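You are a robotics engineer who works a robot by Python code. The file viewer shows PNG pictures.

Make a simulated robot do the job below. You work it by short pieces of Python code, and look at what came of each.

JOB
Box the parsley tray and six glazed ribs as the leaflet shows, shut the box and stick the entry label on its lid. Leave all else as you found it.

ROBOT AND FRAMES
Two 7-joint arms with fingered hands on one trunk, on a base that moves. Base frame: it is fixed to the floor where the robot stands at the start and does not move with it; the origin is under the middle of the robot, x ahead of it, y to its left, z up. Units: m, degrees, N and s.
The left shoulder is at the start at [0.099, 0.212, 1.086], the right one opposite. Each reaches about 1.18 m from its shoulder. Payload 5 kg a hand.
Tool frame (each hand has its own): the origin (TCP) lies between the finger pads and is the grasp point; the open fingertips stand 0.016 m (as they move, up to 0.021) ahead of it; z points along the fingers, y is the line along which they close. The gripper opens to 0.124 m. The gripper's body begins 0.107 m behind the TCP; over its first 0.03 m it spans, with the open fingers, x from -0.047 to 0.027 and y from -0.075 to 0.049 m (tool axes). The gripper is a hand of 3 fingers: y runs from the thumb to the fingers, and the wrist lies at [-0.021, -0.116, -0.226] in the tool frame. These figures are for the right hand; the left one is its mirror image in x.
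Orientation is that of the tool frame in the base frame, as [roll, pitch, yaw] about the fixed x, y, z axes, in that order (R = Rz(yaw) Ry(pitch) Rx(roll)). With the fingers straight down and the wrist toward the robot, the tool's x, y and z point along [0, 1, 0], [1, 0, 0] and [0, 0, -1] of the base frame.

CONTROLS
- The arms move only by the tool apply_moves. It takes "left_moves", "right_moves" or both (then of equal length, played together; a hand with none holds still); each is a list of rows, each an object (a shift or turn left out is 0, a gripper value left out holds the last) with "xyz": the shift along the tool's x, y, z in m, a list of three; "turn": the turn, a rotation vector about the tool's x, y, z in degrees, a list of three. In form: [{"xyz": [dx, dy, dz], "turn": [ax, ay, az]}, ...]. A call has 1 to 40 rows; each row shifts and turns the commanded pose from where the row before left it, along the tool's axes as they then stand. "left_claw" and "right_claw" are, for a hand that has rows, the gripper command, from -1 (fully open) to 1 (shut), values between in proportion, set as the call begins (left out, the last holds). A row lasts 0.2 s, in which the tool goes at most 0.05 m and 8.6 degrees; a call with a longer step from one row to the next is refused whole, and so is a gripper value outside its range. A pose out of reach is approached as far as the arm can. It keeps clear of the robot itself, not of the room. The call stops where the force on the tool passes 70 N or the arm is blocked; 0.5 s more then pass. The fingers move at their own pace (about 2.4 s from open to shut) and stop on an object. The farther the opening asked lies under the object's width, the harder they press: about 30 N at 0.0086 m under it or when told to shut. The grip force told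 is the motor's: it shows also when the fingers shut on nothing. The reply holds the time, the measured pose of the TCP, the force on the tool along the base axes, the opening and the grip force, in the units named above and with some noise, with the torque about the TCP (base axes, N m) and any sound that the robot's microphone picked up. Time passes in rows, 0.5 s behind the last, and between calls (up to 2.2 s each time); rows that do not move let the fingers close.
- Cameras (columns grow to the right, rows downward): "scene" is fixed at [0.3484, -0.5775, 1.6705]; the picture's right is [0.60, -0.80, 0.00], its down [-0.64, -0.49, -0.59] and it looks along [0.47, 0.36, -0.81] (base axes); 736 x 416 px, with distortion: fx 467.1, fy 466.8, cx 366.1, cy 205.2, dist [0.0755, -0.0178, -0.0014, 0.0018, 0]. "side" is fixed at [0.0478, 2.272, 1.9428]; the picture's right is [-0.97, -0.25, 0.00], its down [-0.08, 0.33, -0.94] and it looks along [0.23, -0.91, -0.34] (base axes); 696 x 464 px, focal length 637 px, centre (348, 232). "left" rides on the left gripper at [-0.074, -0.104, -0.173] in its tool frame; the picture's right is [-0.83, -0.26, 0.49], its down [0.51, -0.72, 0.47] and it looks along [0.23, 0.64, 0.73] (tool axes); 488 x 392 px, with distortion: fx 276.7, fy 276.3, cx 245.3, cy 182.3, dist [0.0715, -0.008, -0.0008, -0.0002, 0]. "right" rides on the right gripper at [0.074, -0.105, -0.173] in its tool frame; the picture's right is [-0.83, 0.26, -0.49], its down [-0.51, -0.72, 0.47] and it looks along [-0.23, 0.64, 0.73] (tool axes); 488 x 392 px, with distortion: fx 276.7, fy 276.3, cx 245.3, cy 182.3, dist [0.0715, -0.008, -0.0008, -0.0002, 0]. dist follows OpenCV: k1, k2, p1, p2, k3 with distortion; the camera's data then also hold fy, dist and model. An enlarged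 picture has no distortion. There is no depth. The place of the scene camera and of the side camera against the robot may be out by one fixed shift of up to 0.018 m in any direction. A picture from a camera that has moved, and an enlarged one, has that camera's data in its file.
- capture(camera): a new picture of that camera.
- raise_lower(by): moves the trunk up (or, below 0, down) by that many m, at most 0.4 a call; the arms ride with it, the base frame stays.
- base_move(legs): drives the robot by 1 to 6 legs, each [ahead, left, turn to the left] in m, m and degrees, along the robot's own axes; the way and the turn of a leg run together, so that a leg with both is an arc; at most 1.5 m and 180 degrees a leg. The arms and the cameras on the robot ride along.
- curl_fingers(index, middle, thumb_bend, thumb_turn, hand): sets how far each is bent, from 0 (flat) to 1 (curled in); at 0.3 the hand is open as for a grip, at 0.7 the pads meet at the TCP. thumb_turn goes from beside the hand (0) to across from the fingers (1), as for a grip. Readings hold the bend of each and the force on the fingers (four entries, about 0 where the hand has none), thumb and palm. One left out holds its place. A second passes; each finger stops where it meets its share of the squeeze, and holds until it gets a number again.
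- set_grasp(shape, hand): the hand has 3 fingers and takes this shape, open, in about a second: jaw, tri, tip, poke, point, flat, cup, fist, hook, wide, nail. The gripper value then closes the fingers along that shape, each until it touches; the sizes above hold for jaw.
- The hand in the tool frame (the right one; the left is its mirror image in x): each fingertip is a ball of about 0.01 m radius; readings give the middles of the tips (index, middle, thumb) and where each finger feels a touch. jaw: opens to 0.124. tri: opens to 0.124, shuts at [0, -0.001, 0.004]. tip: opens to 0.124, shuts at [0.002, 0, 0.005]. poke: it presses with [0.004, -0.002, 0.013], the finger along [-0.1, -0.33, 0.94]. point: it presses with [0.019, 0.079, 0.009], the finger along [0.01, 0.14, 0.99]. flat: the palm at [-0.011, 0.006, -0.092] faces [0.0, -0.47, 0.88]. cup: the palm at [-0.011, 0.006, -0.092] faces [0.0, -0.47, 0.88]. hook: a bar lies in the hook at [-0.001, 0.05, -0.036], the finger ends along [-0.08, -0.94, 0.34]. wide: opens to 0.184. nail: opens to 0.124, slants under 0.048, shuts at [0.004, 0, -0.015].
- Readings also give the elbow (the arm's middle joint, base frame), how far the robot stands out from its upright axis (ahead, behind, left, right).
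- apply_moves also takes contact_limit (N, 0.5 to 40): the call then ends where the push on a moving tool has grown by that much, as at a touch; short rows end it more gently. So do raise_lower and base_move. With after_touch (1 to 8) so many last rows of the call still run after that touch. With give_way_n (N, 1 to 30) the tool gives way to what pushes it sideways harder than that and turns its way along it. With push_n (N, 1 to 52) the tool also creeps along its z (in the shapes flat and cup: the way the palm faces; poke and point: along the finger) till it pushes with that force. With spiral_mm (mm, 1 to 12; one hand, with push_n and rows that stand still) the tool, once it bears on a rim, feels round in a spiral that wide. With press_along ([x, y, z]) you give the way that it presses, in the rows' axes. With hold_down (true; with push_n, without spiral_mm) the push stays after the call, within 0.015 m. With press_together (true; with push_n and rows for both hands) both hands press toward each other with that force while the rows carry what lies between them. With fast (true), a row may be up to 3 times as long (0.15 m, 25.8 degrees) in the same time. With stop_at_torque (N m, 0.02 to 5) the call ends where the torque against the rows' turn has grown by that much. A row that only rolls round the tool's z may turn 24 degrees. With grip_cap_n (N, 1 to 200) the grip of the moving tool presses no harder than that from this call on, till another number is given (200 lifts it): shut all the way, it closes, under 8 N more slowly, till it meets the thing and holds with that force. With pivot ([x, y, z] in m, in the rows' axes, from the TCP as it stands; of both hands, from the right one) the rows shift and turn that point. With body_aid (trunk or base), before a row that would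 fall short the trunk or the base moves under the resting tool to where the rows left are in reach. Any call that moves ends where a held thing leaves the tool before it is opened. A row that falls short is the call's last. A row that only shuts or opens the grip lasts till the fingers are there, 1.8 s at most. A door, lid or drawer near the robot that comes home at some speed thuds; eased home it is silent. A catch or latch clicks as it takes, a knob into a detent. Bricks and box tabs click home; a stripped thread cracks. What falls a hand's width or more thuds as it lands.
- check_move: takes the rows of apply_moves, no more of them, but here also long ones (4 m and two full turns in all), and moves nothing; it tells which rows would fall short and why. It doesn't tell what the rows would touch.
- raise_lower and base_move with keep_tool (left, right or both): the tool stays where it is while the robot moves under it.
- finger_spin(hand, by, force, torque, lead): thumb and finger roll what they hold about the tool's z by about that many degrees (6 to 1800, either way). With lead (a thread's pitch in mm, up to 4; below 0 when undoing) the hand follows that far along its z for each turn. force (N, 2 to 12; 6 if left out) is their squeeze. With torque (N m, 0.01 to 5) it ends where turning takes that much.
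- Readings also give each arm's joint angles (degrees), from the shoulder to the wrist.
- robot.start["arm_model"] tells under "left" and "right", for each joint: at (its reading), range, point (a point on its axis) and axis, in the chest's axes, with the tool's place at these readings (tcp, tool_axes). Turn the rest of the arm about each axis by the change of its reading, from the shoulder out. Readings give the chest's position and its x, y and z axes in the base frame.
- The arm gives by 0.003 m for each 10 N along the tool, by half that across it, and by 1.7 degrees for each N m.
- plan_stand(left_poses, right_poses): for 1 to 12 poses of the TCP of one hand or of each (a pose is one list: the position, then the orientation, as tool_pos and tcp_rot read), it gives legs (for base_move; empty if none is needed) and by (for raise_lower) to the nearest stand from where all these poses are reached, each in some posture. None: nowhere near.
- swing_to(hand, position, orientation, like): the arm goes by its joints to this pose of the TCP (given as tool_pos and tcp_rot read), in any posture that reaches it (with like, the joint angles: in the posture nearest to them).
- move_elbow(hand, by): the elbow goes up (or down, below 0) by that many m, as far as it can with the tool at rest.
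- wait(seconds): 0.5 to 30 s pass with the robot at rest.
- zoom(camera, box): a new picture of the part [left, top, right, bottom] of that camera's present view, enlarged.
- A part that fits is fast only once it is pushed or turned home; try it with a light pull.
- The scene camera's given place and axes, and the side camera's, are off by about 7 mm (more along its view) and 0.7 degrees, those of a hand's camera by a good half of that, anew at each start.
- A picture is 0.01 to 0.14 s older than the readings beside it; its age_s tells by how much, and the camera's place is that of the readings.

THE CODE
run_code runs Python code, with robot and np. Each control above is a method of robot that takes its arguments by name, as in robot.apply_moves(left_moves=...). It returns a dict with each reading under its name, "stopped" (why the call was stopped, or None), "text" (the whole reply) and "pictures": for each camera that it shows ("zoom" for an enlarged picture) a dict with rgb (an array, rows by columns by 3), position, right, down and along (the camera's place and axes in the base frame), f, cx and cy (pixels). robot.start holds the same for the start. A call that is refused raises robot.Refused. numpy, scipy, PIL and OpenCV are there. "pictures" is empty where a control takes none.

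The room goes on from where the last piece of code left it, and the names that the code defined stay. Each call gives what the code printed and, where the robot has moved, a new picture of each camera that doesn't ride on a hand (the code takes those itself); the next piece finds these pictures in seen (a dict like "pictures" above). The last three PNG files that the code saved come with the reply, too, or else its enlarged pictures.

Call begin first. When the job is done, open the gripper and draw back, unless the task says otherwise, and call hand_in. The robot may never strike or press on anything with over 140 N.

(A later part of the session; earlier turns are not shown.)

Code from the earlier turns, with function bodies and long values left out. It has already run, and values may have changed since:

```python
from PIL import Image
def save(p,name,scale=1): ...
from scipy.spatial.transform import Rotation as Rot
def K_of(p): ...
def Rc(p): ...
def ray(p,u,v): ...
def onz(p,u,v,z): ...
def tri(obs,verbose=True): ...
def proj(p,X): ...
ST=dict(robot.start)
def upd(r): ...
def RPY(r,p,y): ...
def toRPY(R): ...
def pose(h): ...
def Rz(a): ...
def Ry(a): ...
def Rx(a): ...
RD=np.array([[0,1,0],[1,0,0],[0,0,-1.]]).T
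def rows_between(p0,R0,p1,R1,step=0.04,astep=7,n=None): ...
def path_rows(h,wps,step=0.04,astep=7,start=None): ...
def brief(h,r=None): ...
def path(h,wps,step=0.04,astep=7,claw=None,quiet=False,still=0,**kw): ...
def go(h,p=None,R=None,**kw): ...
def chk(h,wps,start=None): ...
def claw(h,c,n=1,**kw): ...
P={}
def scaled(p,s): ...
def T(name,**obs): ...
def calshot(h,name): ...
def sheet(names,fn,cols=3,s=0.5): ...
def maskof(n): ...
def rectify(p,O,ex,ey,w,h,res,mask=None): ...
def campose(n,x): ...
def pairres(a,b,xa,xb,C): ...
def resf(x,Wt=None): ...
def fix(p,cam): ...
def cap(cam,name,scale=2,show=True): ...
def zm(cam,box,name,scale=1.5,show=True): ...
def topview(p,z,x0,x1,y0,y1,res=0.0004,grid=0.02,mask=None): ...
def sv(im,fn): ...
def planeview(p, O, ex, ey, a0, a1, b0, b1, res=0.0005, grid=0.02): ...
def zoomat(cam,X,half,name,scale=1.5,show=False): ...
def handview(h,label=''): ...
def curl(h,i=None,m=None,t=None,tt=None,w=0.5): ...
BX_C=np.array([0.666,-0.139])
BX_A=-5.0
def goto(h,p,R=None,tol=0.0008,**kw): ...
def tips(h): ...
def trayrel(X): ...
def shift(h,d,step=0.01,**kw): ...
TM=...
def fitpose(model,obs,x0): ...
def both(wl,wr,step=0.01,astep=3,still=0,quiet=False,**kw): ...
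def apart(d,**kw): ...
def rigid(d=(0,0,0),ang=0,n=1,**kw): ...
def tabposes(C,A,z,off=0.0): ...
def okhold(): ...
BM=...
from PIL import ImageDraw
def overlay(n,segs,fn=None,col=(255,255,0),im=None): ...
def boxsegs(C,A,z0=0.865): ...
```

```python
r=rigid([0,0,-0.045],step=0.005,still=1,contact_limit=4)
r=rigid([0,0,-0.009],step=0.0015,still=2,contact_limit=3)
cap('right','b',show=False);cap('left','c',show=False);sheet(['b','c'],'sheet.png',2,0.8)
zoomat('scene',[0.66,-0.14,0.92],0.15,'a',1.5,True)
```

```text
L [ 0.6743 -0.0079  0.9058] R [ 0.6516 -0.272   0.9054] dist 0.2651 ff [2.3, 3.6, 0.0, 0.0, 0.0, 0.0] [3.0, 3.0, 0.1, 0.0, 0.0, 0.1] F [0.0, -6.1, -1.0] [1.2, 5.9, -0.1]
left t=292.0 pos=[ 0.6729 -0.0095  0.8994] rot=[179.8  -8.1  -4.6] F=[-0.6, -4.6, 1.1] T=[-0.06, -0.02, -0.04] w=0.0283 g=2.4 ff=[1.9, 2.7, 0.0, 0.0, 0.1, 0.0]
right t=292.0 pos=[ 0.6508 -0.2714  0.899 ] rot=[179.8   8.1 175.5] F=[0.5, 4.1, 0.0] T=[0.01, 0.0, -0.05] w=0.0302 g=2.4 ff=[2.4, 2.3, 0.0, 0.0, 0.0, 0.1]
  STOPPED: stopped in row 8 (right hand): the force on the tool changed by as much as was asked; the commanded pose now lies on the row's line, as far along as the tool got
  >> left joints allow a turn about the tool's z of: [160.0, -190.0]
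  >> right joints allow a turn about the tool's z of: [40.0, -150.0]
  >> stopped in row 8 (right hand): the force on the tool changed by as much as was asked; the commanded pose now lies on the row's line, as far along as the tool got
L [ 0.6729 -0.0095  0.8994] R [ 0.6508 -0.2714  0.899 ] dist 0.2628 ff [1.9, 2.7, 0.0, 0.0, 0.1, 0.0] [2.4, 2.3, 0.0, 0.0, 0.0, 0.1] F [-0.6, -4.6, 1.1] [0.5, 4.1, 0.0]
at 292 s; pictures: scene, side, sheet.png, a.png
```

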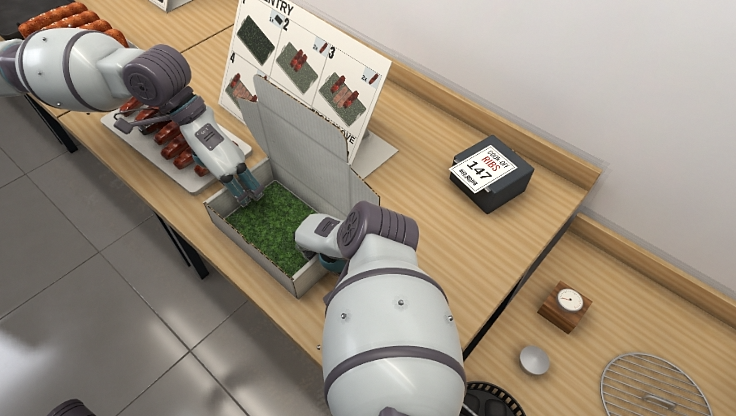

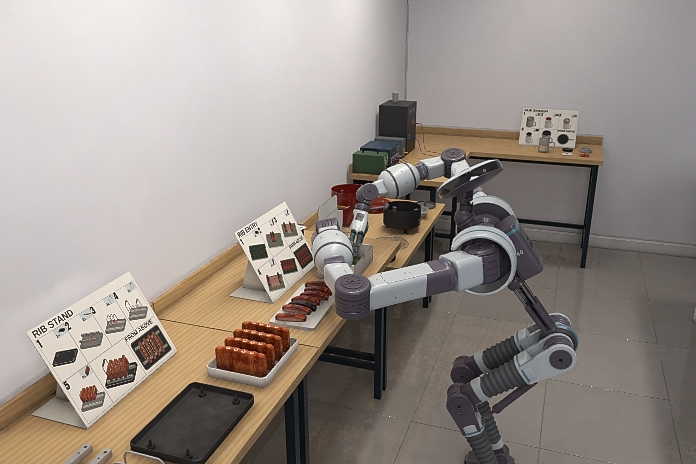

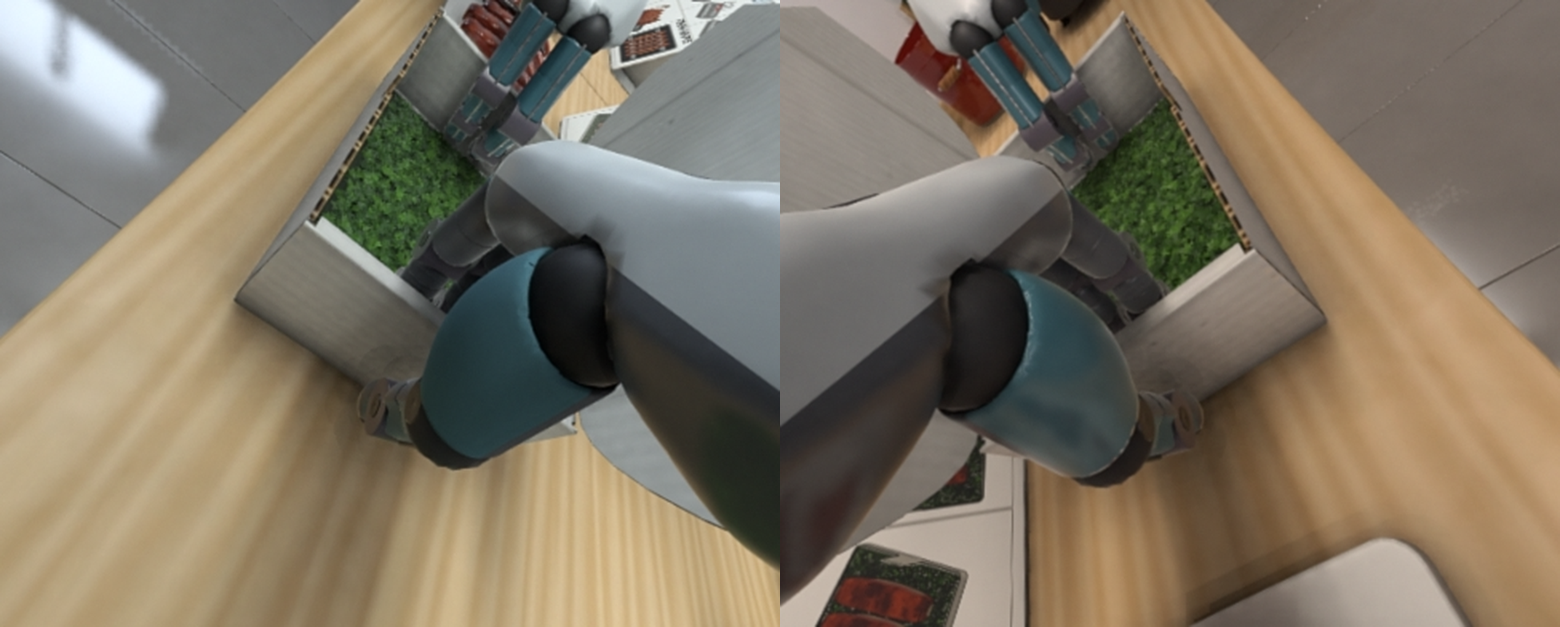

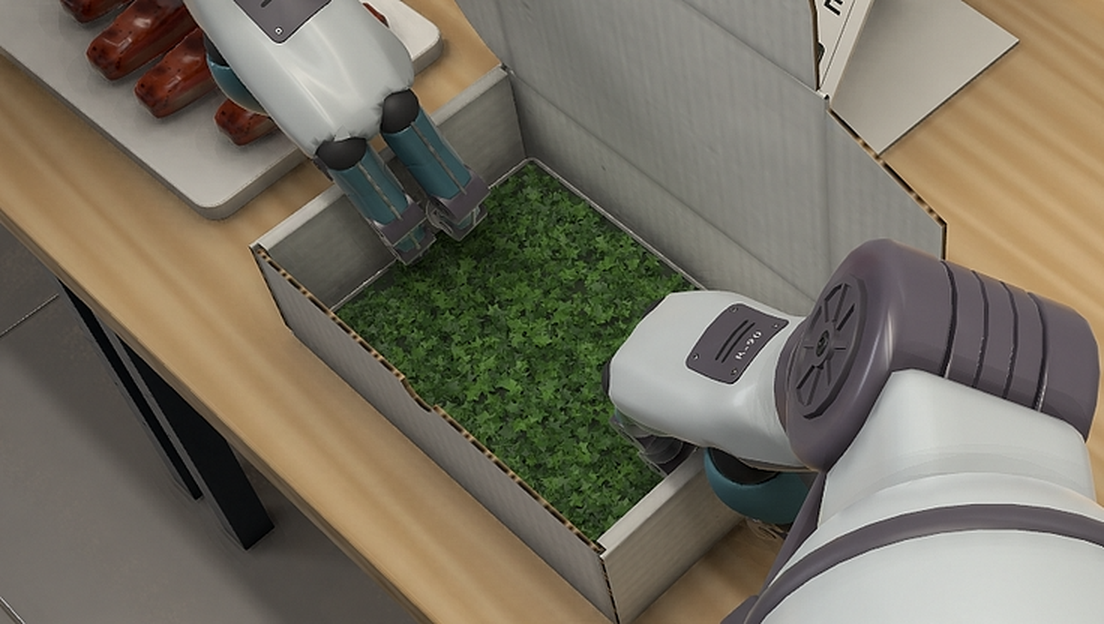

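```python
print(ST['left_bend'],ST['right_bend'])
for h,b in [('left',0.565),('right',0.555),('left',0.545),('right',0.535),('left',0.50),('right',0.50)]: curl(h,b,b,w=0)
upd(robot.wait(seconds=0.5))
rigid([0,0,0.09],step=0.015,contact_limit=4)
rigid([-0.08,0,0.05],step=0.03)
go('right',[0.47,-0.62,1.12],Rz(45)@RD,quiet=True,grip_cap_n=200)
go('right',[0.45,-0.75,1.14],RD,quiet=True)
upd(robot.set_grasp(shape='jaw',hand='right'))
go('left',[0.55,0.05,1.10],Ry(15)@Rz(-15)@RD,quiet=True,grip_cap_n=200)
upd(robot.set_grasp(shape='tip',hand='left'))
zoomat('scene',[0.66,-0.14,0.92],0.13,'a',2,True);cap('left','c')
```

```text
[0.57, 0.57, 0.67, 1.0] [0.55, 0.55, 0.67, 1.0]
{'index': 0.565, 'middle': 0.565} bend [0.55, 0.55, 0.67, 1.0] tips [[-0.0078, 0.0324, 0.0047], [0.0155, 0.0323, 0.0062], [-0.0021, -0.0137, 0.0031]] ff [1.2, 3.4, 0.0, 0.0, 0.0, 0.1] F [-0.7, -4.2, 0.5] None
{'index': 0.555, 'middle': 0.555} bend [0.56, 0.56, 0.68, 1.0] tips [[0.0097, 0.0291, 0.0072], [-0.0169, 0.0299, 0.0071], [0.0021, -0.0143, 0.0035]] ff [3.7, 0.3, 0.1, 0.0, 0.0, 0.0] F [1.4, 3.2, 0.9] None
{'index': 0.545, 'middle': 0.545} bend [0.56, 0.55, 0.67, 1.0] tips [[-0.009, 0.0321, 0.0052], [0.0138, 0.0321, 0.0061], [-0.0017, -0.013, 0.0032]] ff [1.4, 1.0, 0.0, 0.0, 0.0, 0.1] F [-0.9, -2.1, -0.6] None
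{'index': 0.535, 'middle': 0.535} bend [0.55, 0.53, 0.68, 1.0] tips [[0.0101, 0.0295, 0.0075], [-0.0172, 0.0348, 0.0072], [0.0017, -0.0129, 0.0039]] ff [1.7, 0.0, 0.0, 0.0, 0.0, 0.0] F [-1.2, -0.6, 1.2] None
{'index': 0.5, 'middle': 0.5} bend [0.5, 0.5, 0.69, 1.0] tips [[-0.0073, 0.0412, 0.0051], [0.0161, 0.0411, 0.0052], [-0.0024, -0.0129, 0.0043]] ff [0.0, 0.0, 0.0, 0.0, 0.0, 0.0] F [0.3, 0.1, 0.2] None
{'index': 0.5, 'middle': 0.5} bend [0.51, 0.5, 0.68, 1.0] tips [[0.0117, 0.0354, 0.008], [-0.0163, 0.041, 0.0051], [0.0017, -0.0129, 0.0039]] ff [1.8, 0.0, 0.1, 0.0, 0.0, 0.1] F [-0.1, 1.1, 2.0] None
L [ 0.6716 -0.0087  0.9906] R [ 0.6514 -0.2716  0.9912] dist 0.2637 ff [0.0, 0.1, 0.0, 0.1, 0.1, 0.0] [0.1, 0.0, 0.0, 0.0, 0.0, 0.1] F [-0.3, 0.4, 0.7] [-1.1, 0.0, 0.2]
L [ 0.5908 -0.0081  1.039 ] R [ 0.5689 -0.2712  1.0377] dist 0.264 ff [0.0, 0.1, 0.0, 0.0, 0.2, 0.0] [0.0, 0.0, 0.0, 0.0, 0.1, 0.1] F [0.0, -0.8, -0.3] [0.3, -0.1, -0.2]
at 317 s; pictures: scene, side, a.png, c.png
```

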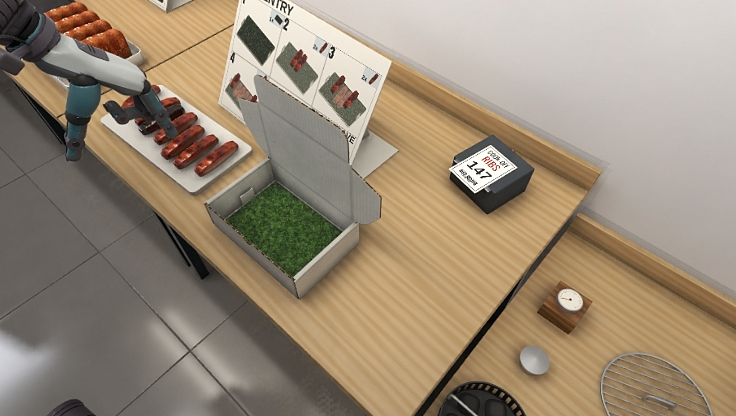

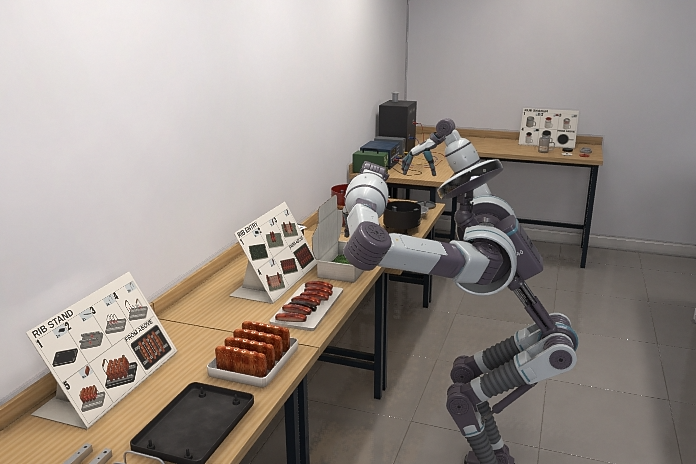

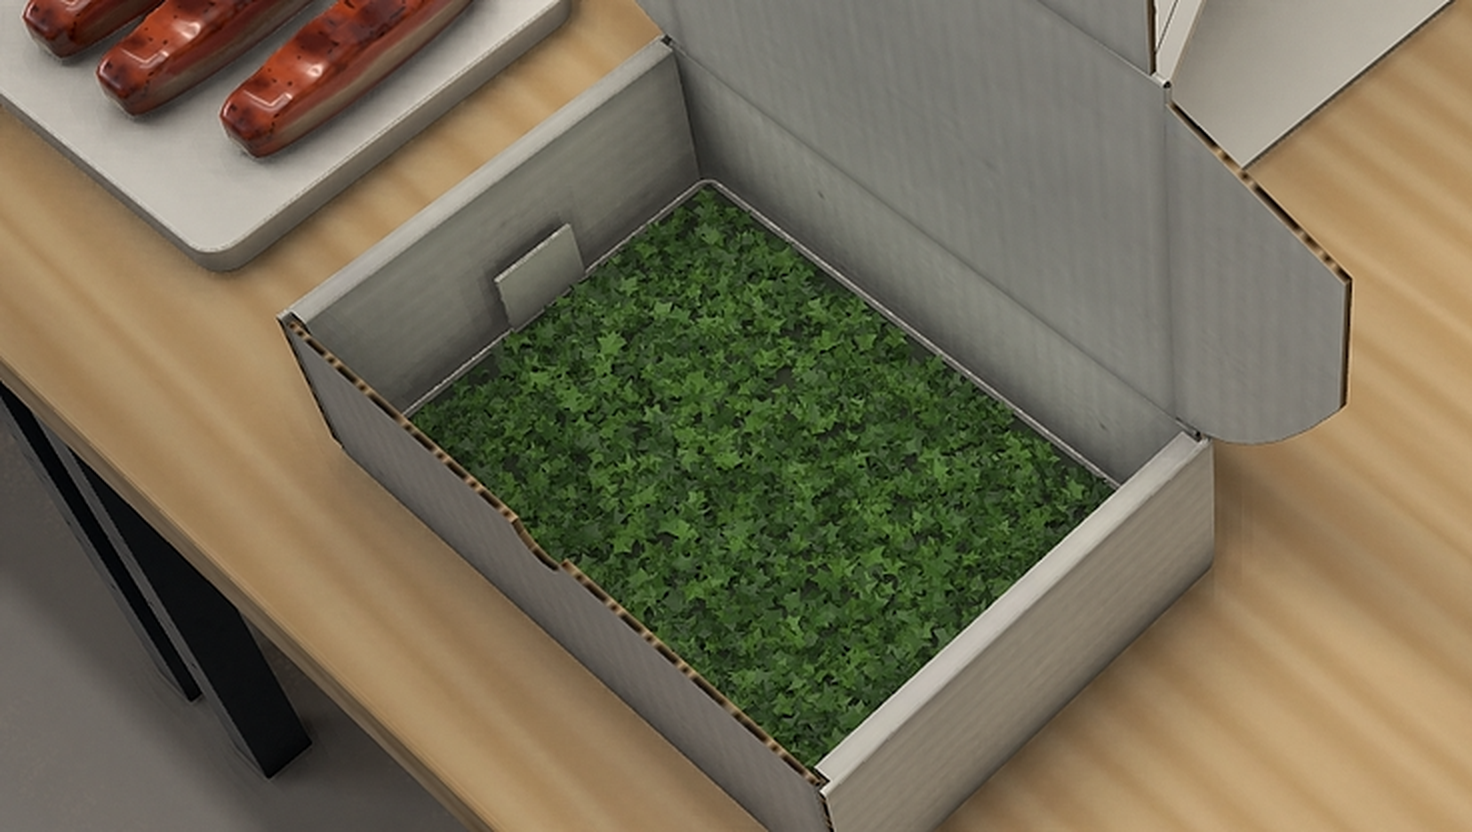

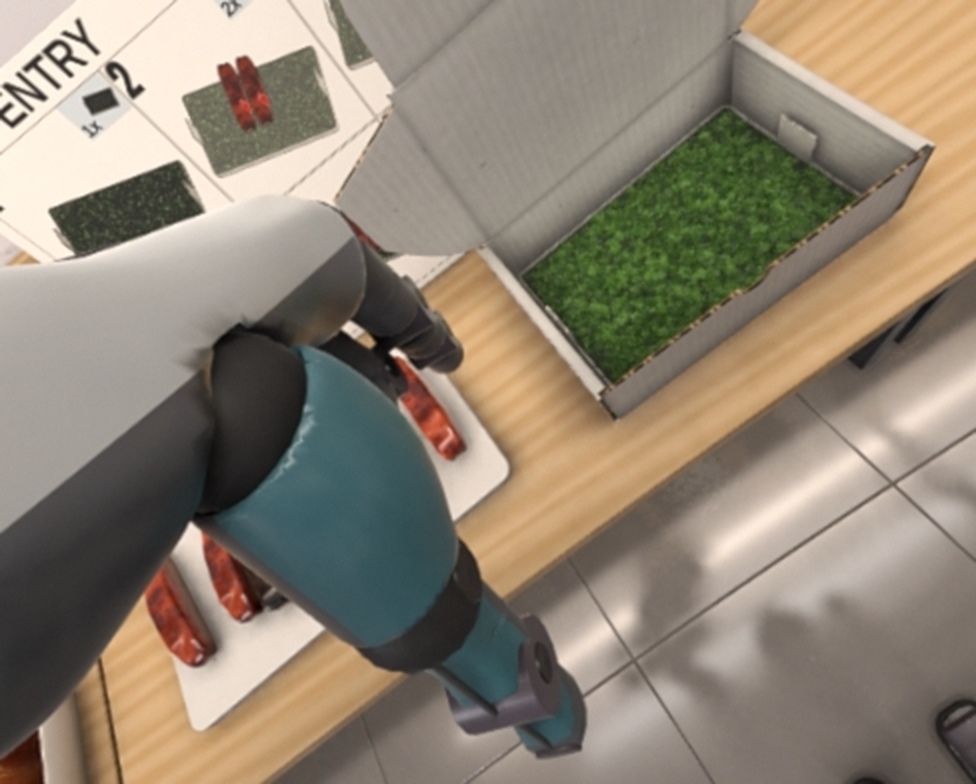

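```python
bp,bR=fitpose(BM,[('a','FLt',(277,318)),('a','FRt',(827,793)),('a','BRt',(1213,441)),('a','BLt',(664,35)),('a','FLb',(336,440)),('a','BRb',(1213,567)),('c','FRt',(934,148)),('c','FLt',(601,402)),('c','FLb',(616,420)),('c','BLt',(477,249))],[0.666,-0.14,0.865,0,0,-5])
tp,tR=fitpose(TM,[('a','NL',(706,178)),('a','tNL',(569,224)),('a','tNR',(495,279)),('c','FL',(727,106)),('c','tFL',(782,113)),('c','tFR',(817,135))],[0.666,-0.14,0.867,0,0,-95])
print((tp-bp)@bR)
zm('left',[350,10,480,114],'b',2)
sv(np.vstack([topview(P[n],0.936,0.56,0.77,-0.28,0.0,res=0.0003) for n in ('a',)]),'c.png')
```

```text
pose [ 0.6663 -0.1404  0.8642  0.164  -1.2086 -4.9639] res [ 0.4  1.  -1.9  1.5 -3.2 -0.7 -1.2 -0.9  1.4  1.4 -1.3 -2.9 -0.4 -0.1 -0.3 -4.3 -0.4  2.1  2.2  0.4]
pose [  0.6675  -0.1426   0.8678  -0.9478   0.369  -94.3227] res [ 0.   1.3  0.2 -0.8  0.  -0.4 -0.9 -0.3  0.5  0.3  0.3  0.1]
[ 0.0015 -0.002   0.0036]
at 319 s; pictures: b.png, c.png
```

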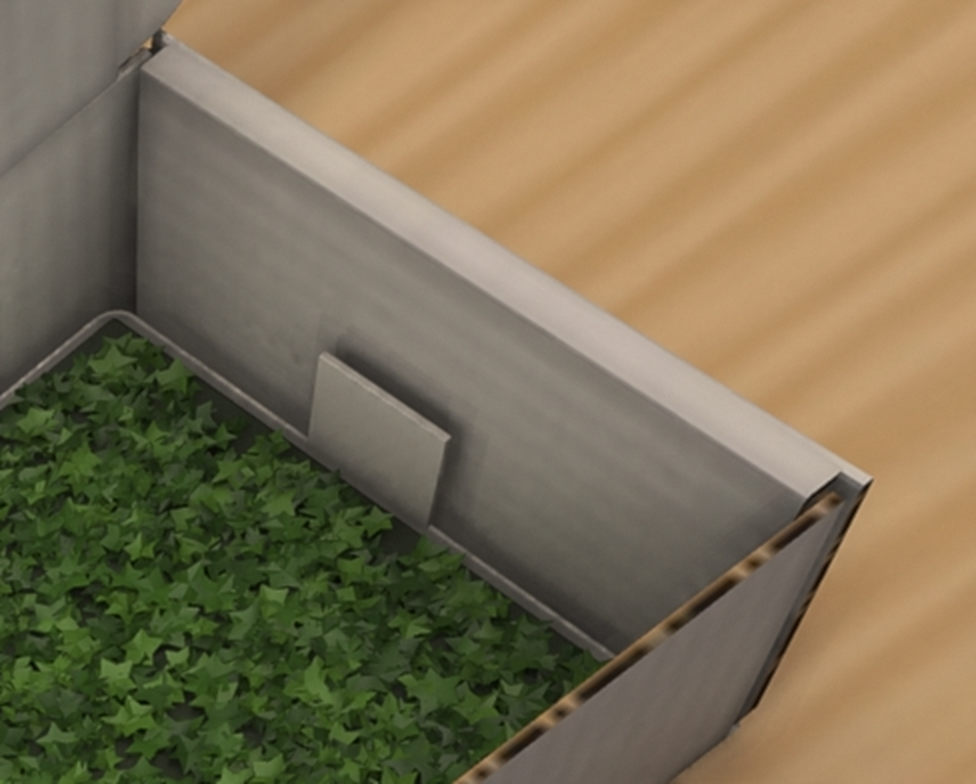

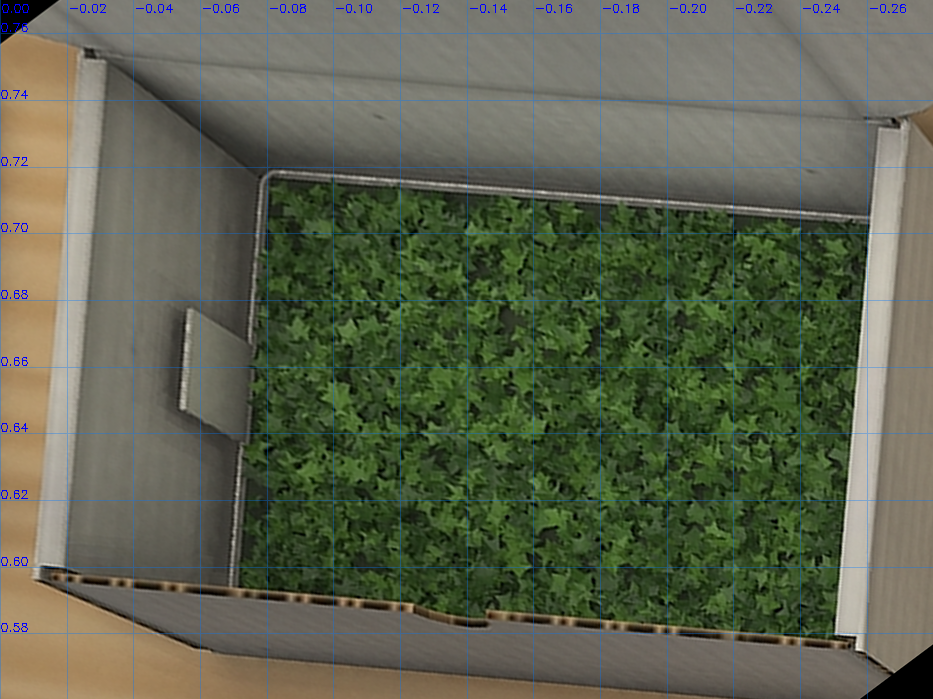

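```python
BX_C=np.array([0.6663,-0.1404]);BX_A=-5.0
def B(x,y,z): return np.r_[BX_C,0]+Rz(BX_A)@[x,y,0]+[0,0,z]
def boxrel(X): return (np.array(X)-np.r_[BX_C,0])@Rz(BX_A)
CAMT={'left':np.array([-0.074,-0.104,-0.173]),'right':np.array([0.074,-0.105,-0.173])}
Rv=Rz(BX_A)@Ry(10)@RD
ims=[]
for sgn in (-1,1):
    c=B(-0.16,sgn*0.113,1.22)
    goto('left',c-Rv@CAMT['left'],Rv);upd(robot.wait(seconds=0.5))
    q=zoomat('left',B(0,sgn*0.113,0.915),0.05,'g%d'%sgn,2);print(boxrel(q['position']))
    ims.append(np.vstack([planeview(q,B(0,0,z),Rz(BX_A)@[0,-1,0],Rz(BX_A)@[-1,0,0],-sgn*0.113-0.03,-sgn*0.113+0.03,-0.025,0.025,res=0.0001,grid=0.005) for z in (0.904,0.936)]))
sv(np.hstack(ims[::-1]),'a.png')
```

```text
left t=323.3 pos=[ 0.5763 -0.1695  1.03  ] rot=[-170.2    0.2   84.9] F=[-0.1, 0.9, -0.3] T=[-0.05, 0.0, -0.01] w=0.1188 g=0.1 ff=[0.1, 0.0, 0.0, 0.1, 0.1, 0.0]
  >> left joints allow a turn about the tool's z of: [240.0, -110.0]
[-0.1586 -0.1119  1.2181]
left t=326.8 pos=[0.5949 0.0513 1.0327] rot=[-170.    0.   85.] F=[0.2, -0.1, -0.6] T=[0.0, 0.03, 0.0] w=0.1188 g=0.1 ff=[0.1, 0.0, 0.1, 0.0, 0.1, 0.1]
  >> left joints allow a turn about the tool's z of: [230.0, -110.0]
[-0.156   0.1113  1.2207]
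at 328 s; pictures: scene, side, a.png
```

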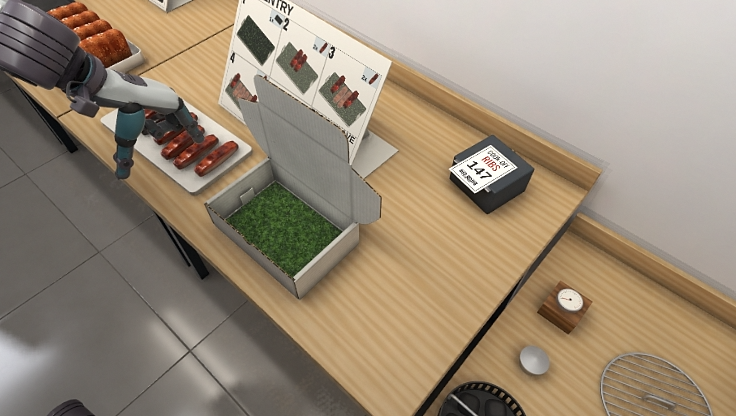

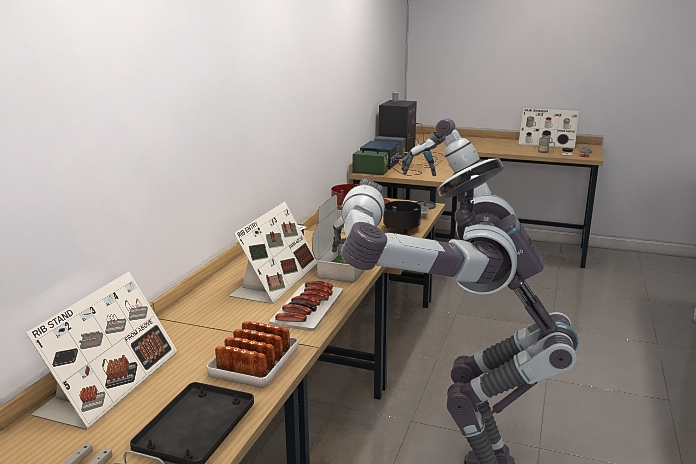

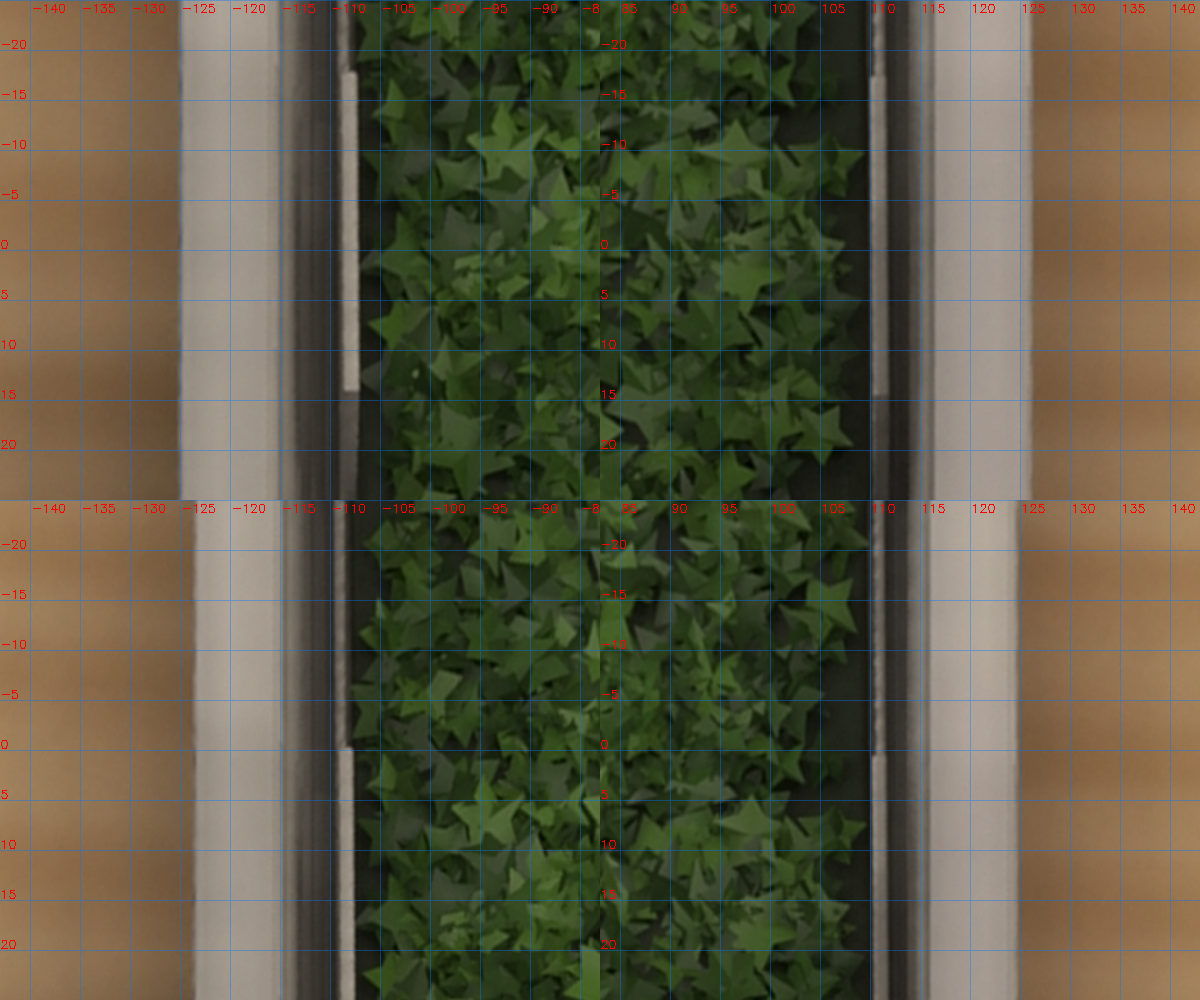

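```python
Rv=Ry(22)@RD
for i,yy in enumerate((0.17,0.32)):
    go('left',np.array([0.60,yy,1.25])-Rv@CAMT['left'],Rv,quiet=True);upd(robot.wait(seconds=0.5))
    zoomat('left',[0.715,yy,0.89],0.115,'rib%d'%i,2)
sv(np.hstack([topview(P['rib1'],0.892,0.63,0.80,0.25,0.41,res=0.00025,grid=0.01),topview(P['rib0'],0.892,0.63,0.80,0.07,0.27,res=0.00025,grid=0.01)]),'a.png')
go('left',[0.50,0.45,1.2],RD,quiet=True)
q=zoomat('side',[0.73,0.38,0.89],0.06,'ribside',1.5)
sv(planeview(q,[0.727,0.391,0.865],[-1,0,0],[0,0,-1],-0.08,0.08,-0.06,0.015,res=0.00015,grid=0.005),'b.png')
q=zoomat('scene',[0.71,0.12,0.89],0.08,'c',1.5,True)
```

```text
at 339 s; pictures: scene, side, a.png, b.png, c.png
```

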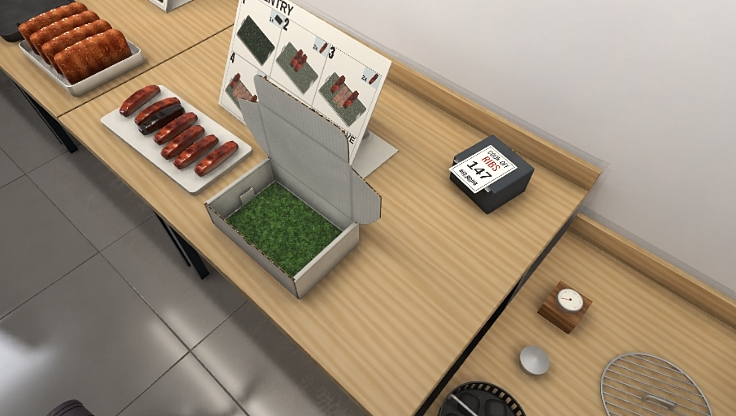

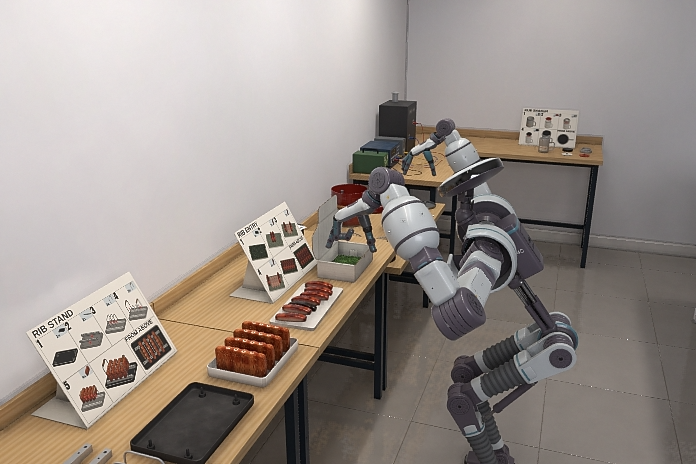

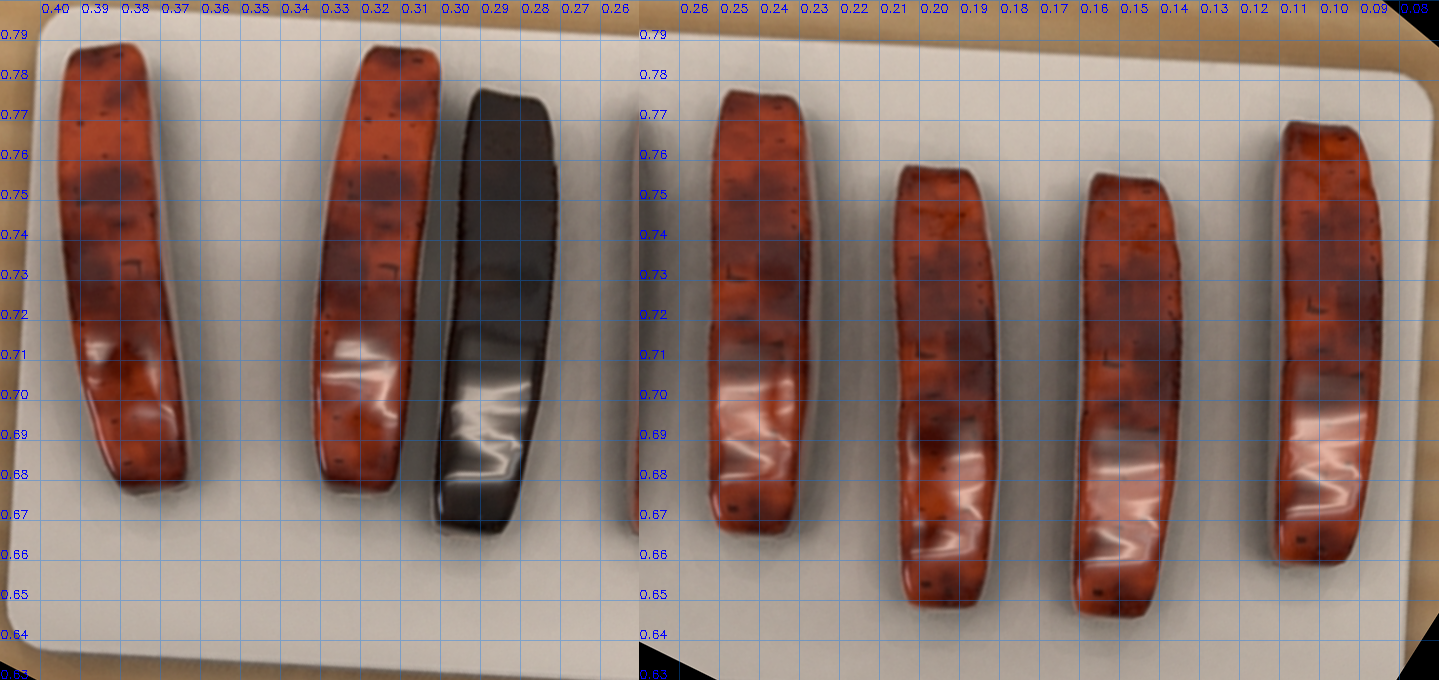

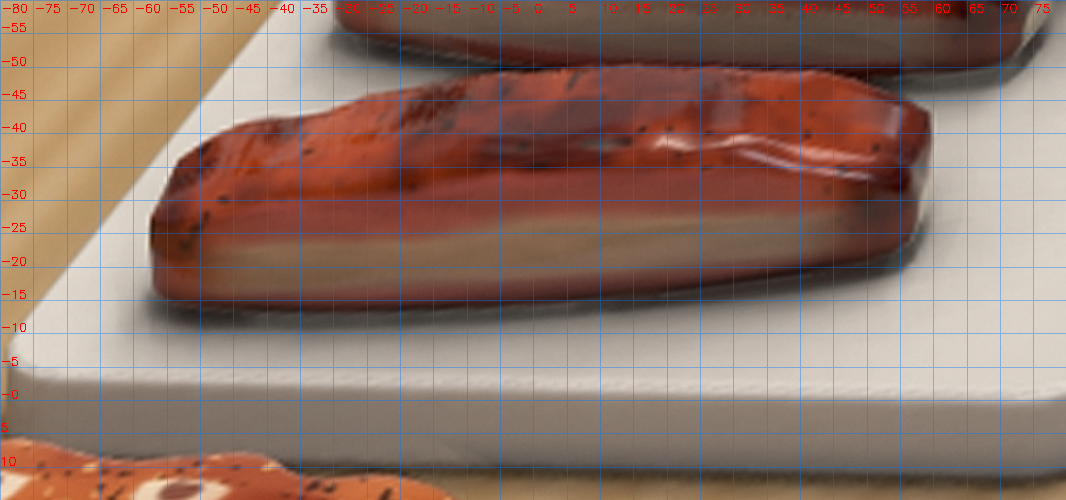

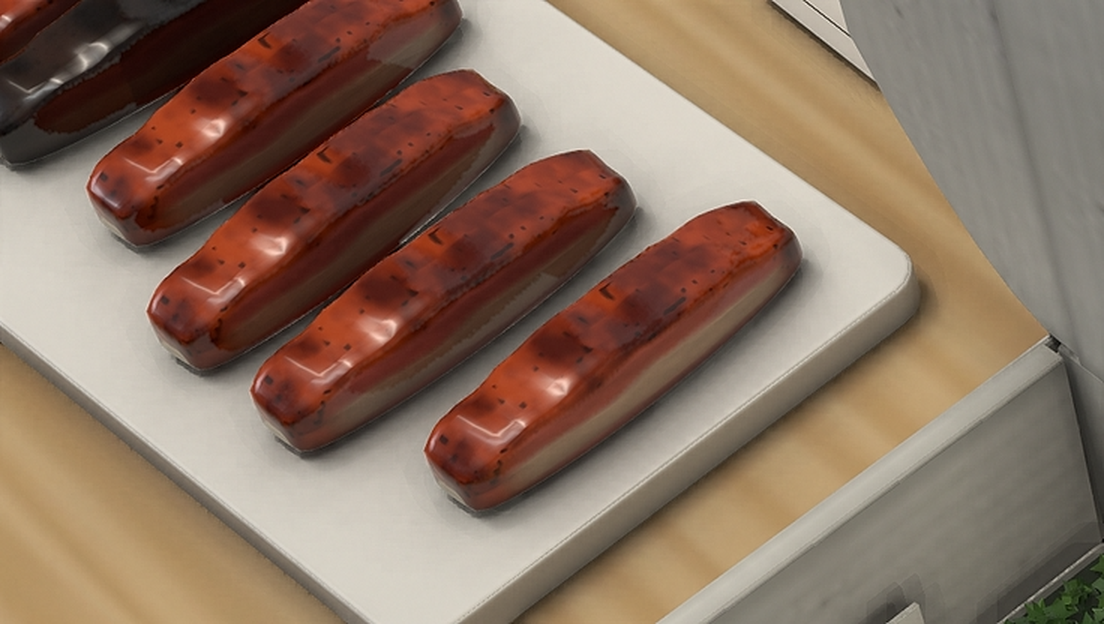

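```python
RIB={'A':((0.7692,0.0992),(0.6585,0.1008)),'B':((0.756,0.1478),(0.6458,0.1518)),'C':((0.7582,0.1955),(0.648,0.194)),'D':((0.7768,0.2392),(0.6665,0.2418)),'E':((0.7882,0.3092),(0.6768,0.3205)),'F':((0.7888,0.3845),(0.6768,0.372))}
def ribpose(k):
    f,n=map(np.array,RIB[k]);d=f-n;return (f+n)/2,np.degrees(np.arctan2(d[1],d[0]))
def fine(h,p,R,tol=0.0007,n=3,verbose=True,**kw):
    p=np.array(p,float);r=None
    for i in range(n):
        q,Q=pose(h);e=np.linalg.norm(q-p);ea=np.degrees(Rot.from_matrix(Q.T@R).magnitude())
        if e<tol and ea<0.4: break
        r=go(h,p,R,quiet=True,**kw)
        if r.get('stopped'): return r
    if verbose: print('fine',h,'err mm',((pose(h)[0]-p)*1000).round(1),'F',ST[h+'_force'],'ff',ST[h+'_finger forces'])
    return r or {}
GT=np.array([0.0004,-0.001,0.0043])
def rib_over(k,h='left'):
    c,a=ribpose(k);R=Rz(a)@RD;p=np.r_[c,0.889]-R@GT
    go(h,p+[-0.02,0,0.11],R,claw=-1,quiet=True)
    fine(h,p+[0,0,0.03],R)
    r=go(h,p,R,step=0.01,contact_limit=3,quiet=True)
    if not r.get('stopped'): fine(h,p,R,contact_limit=3,n=1)
    t=tips(h);print('tips rel rib',((t[[0,2]]-np.r_[c,0])@Rz(a)).round(4),ST[h+'_gripper_width']);return r
rib_over('A')
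cap('left','b');zoomat('scene',[0.71,0.10,0.9],0.09,'a',1.5,True)
```

```text
fine left err mm [-0.8  0.6 -1. ] F [-0.4, -0.3, -0.6] ff [0.1, 0.0, 0.0, 0.0, 0.0, 0.0]
fine left err mm [ 1.  -0.3 -0.2] F [-0.8, -0.9, -0.3] ff [0.1, 0.0, 0.0, 0.1, 0.0, 0.0]
tips rel rib [[ 0.0727 -0.0004  0.8898]
 [-0.0702 -0.0013  0.8917]] 0.1187
at 351 s; pictures: scene, side, b.png, a.png
```

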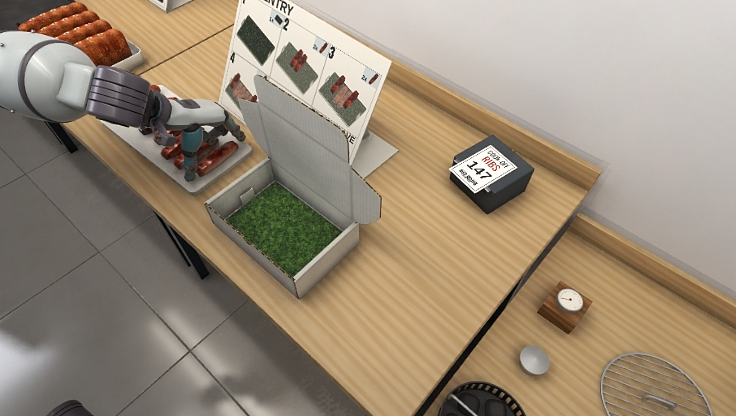

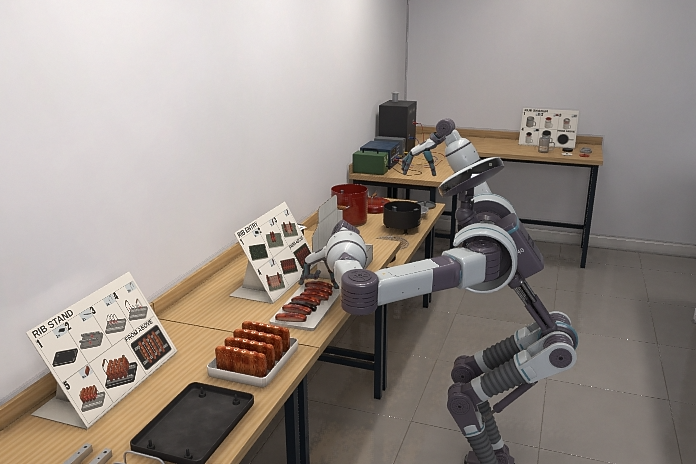

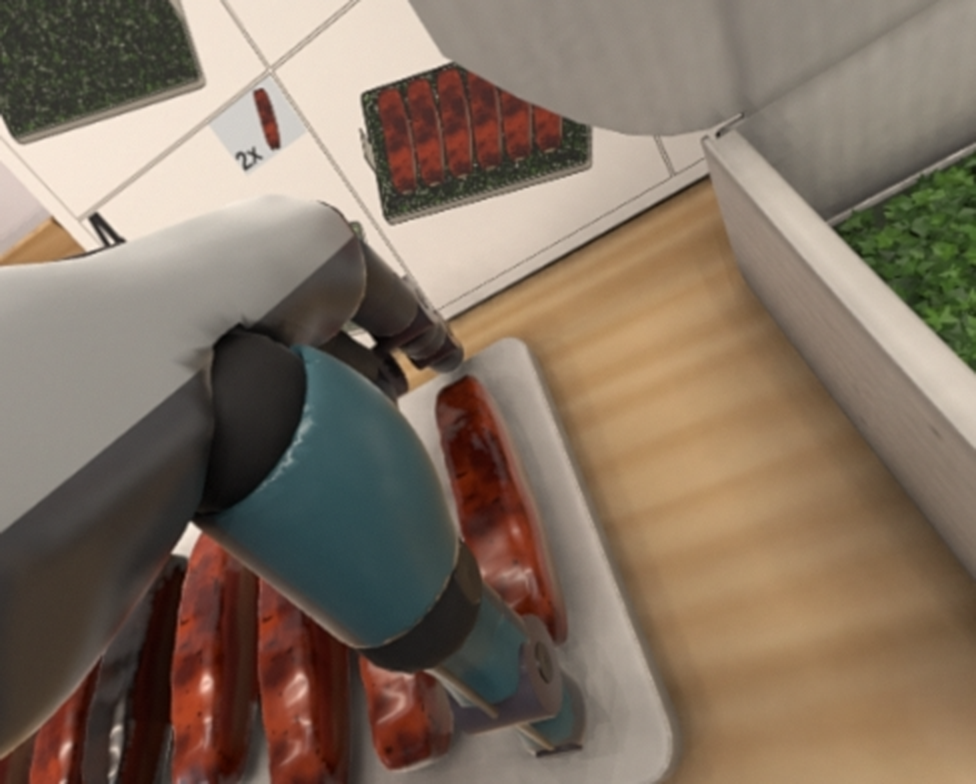

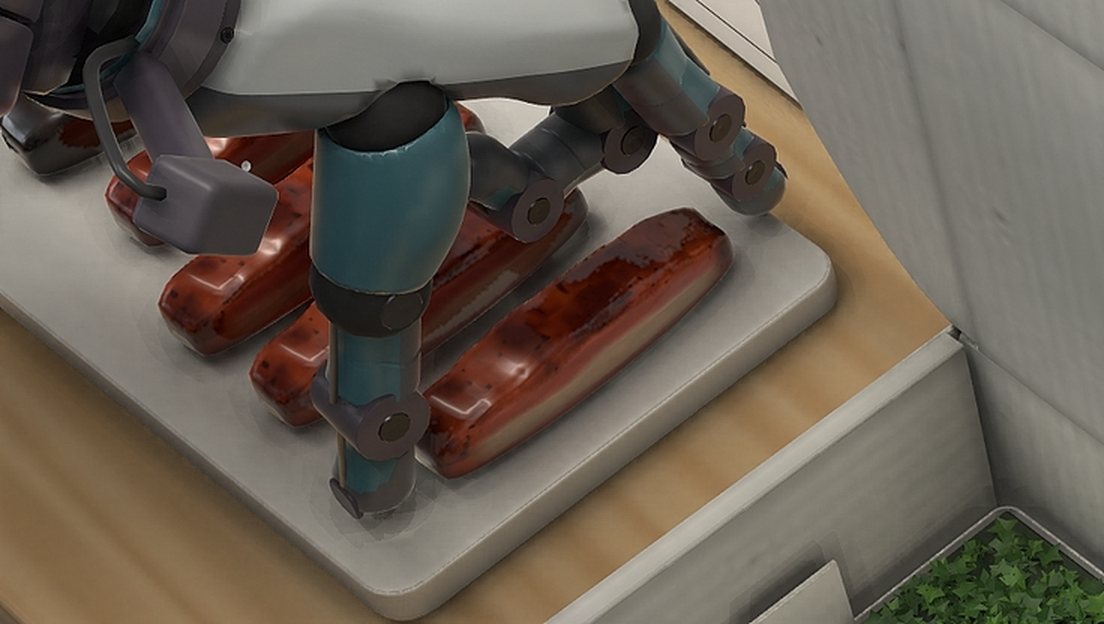

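```python
claw('left',1,6,grip_cap_n=8);print(ST['left_fingertips'])
upd(robot.wait(seconds=0.5));print(ST['left_fingertips'],ST['left_finger forces'])
shift('left',[0,0,0.025],step=0.005,still=3);print(ST['left_fingertips'])
cap('left','b');zoomat('scene',[0.71,0.10,0.91],0.09,'a',1.5,True)
```

```text
left t=354.8 pos=[0.7157 0.0998 0.8927] rot=[-179.9   -0.5   89.2] F=[0.4, -0.6, 0.4] T=[0.0, 0.0, 0.0] w=0.1045 g=8.0 ff=[7.8, 0.1, 0.0, 0.1, 8.1, 0.0]
  >> left joints allow a turn about the tool's z of: [230.0, -100.0]
[[-0.0001, 0.0642, 0.0052], [0.0132, -0.0042, -0.0693], [0.0006, -0.0616, 0.004]]
[[-0.0001, 0.0642, 0.0052], [0.0131, -0.0031, -0.0701], [0.0006, -0.0616, 0.004]] [7.9, 0.0, 0.1, 0.1, 8.1, 0.0]
left t=357.5 pos=[0.717  0.1014 0.9183] rot=[-179.9   -0.5   89.2] F=[0.1, -0.6, -0.4] T=[0.0, -0.02, -0.01] w=0.1043 g=7.8 ff=[7.9, 0.1, 0.0, 0.0, 8.1, 0.0]
  >> left joints allow a turn about the tool's z of: [230.0, -120.0]
[[-0.0001, 0.0642, 0.0052], [0.0131, -0.0031, -0.0701], [0.0, -0.0621, 0.0029]]
at 358 s; pictures: scene, side, b.png, a.png
```

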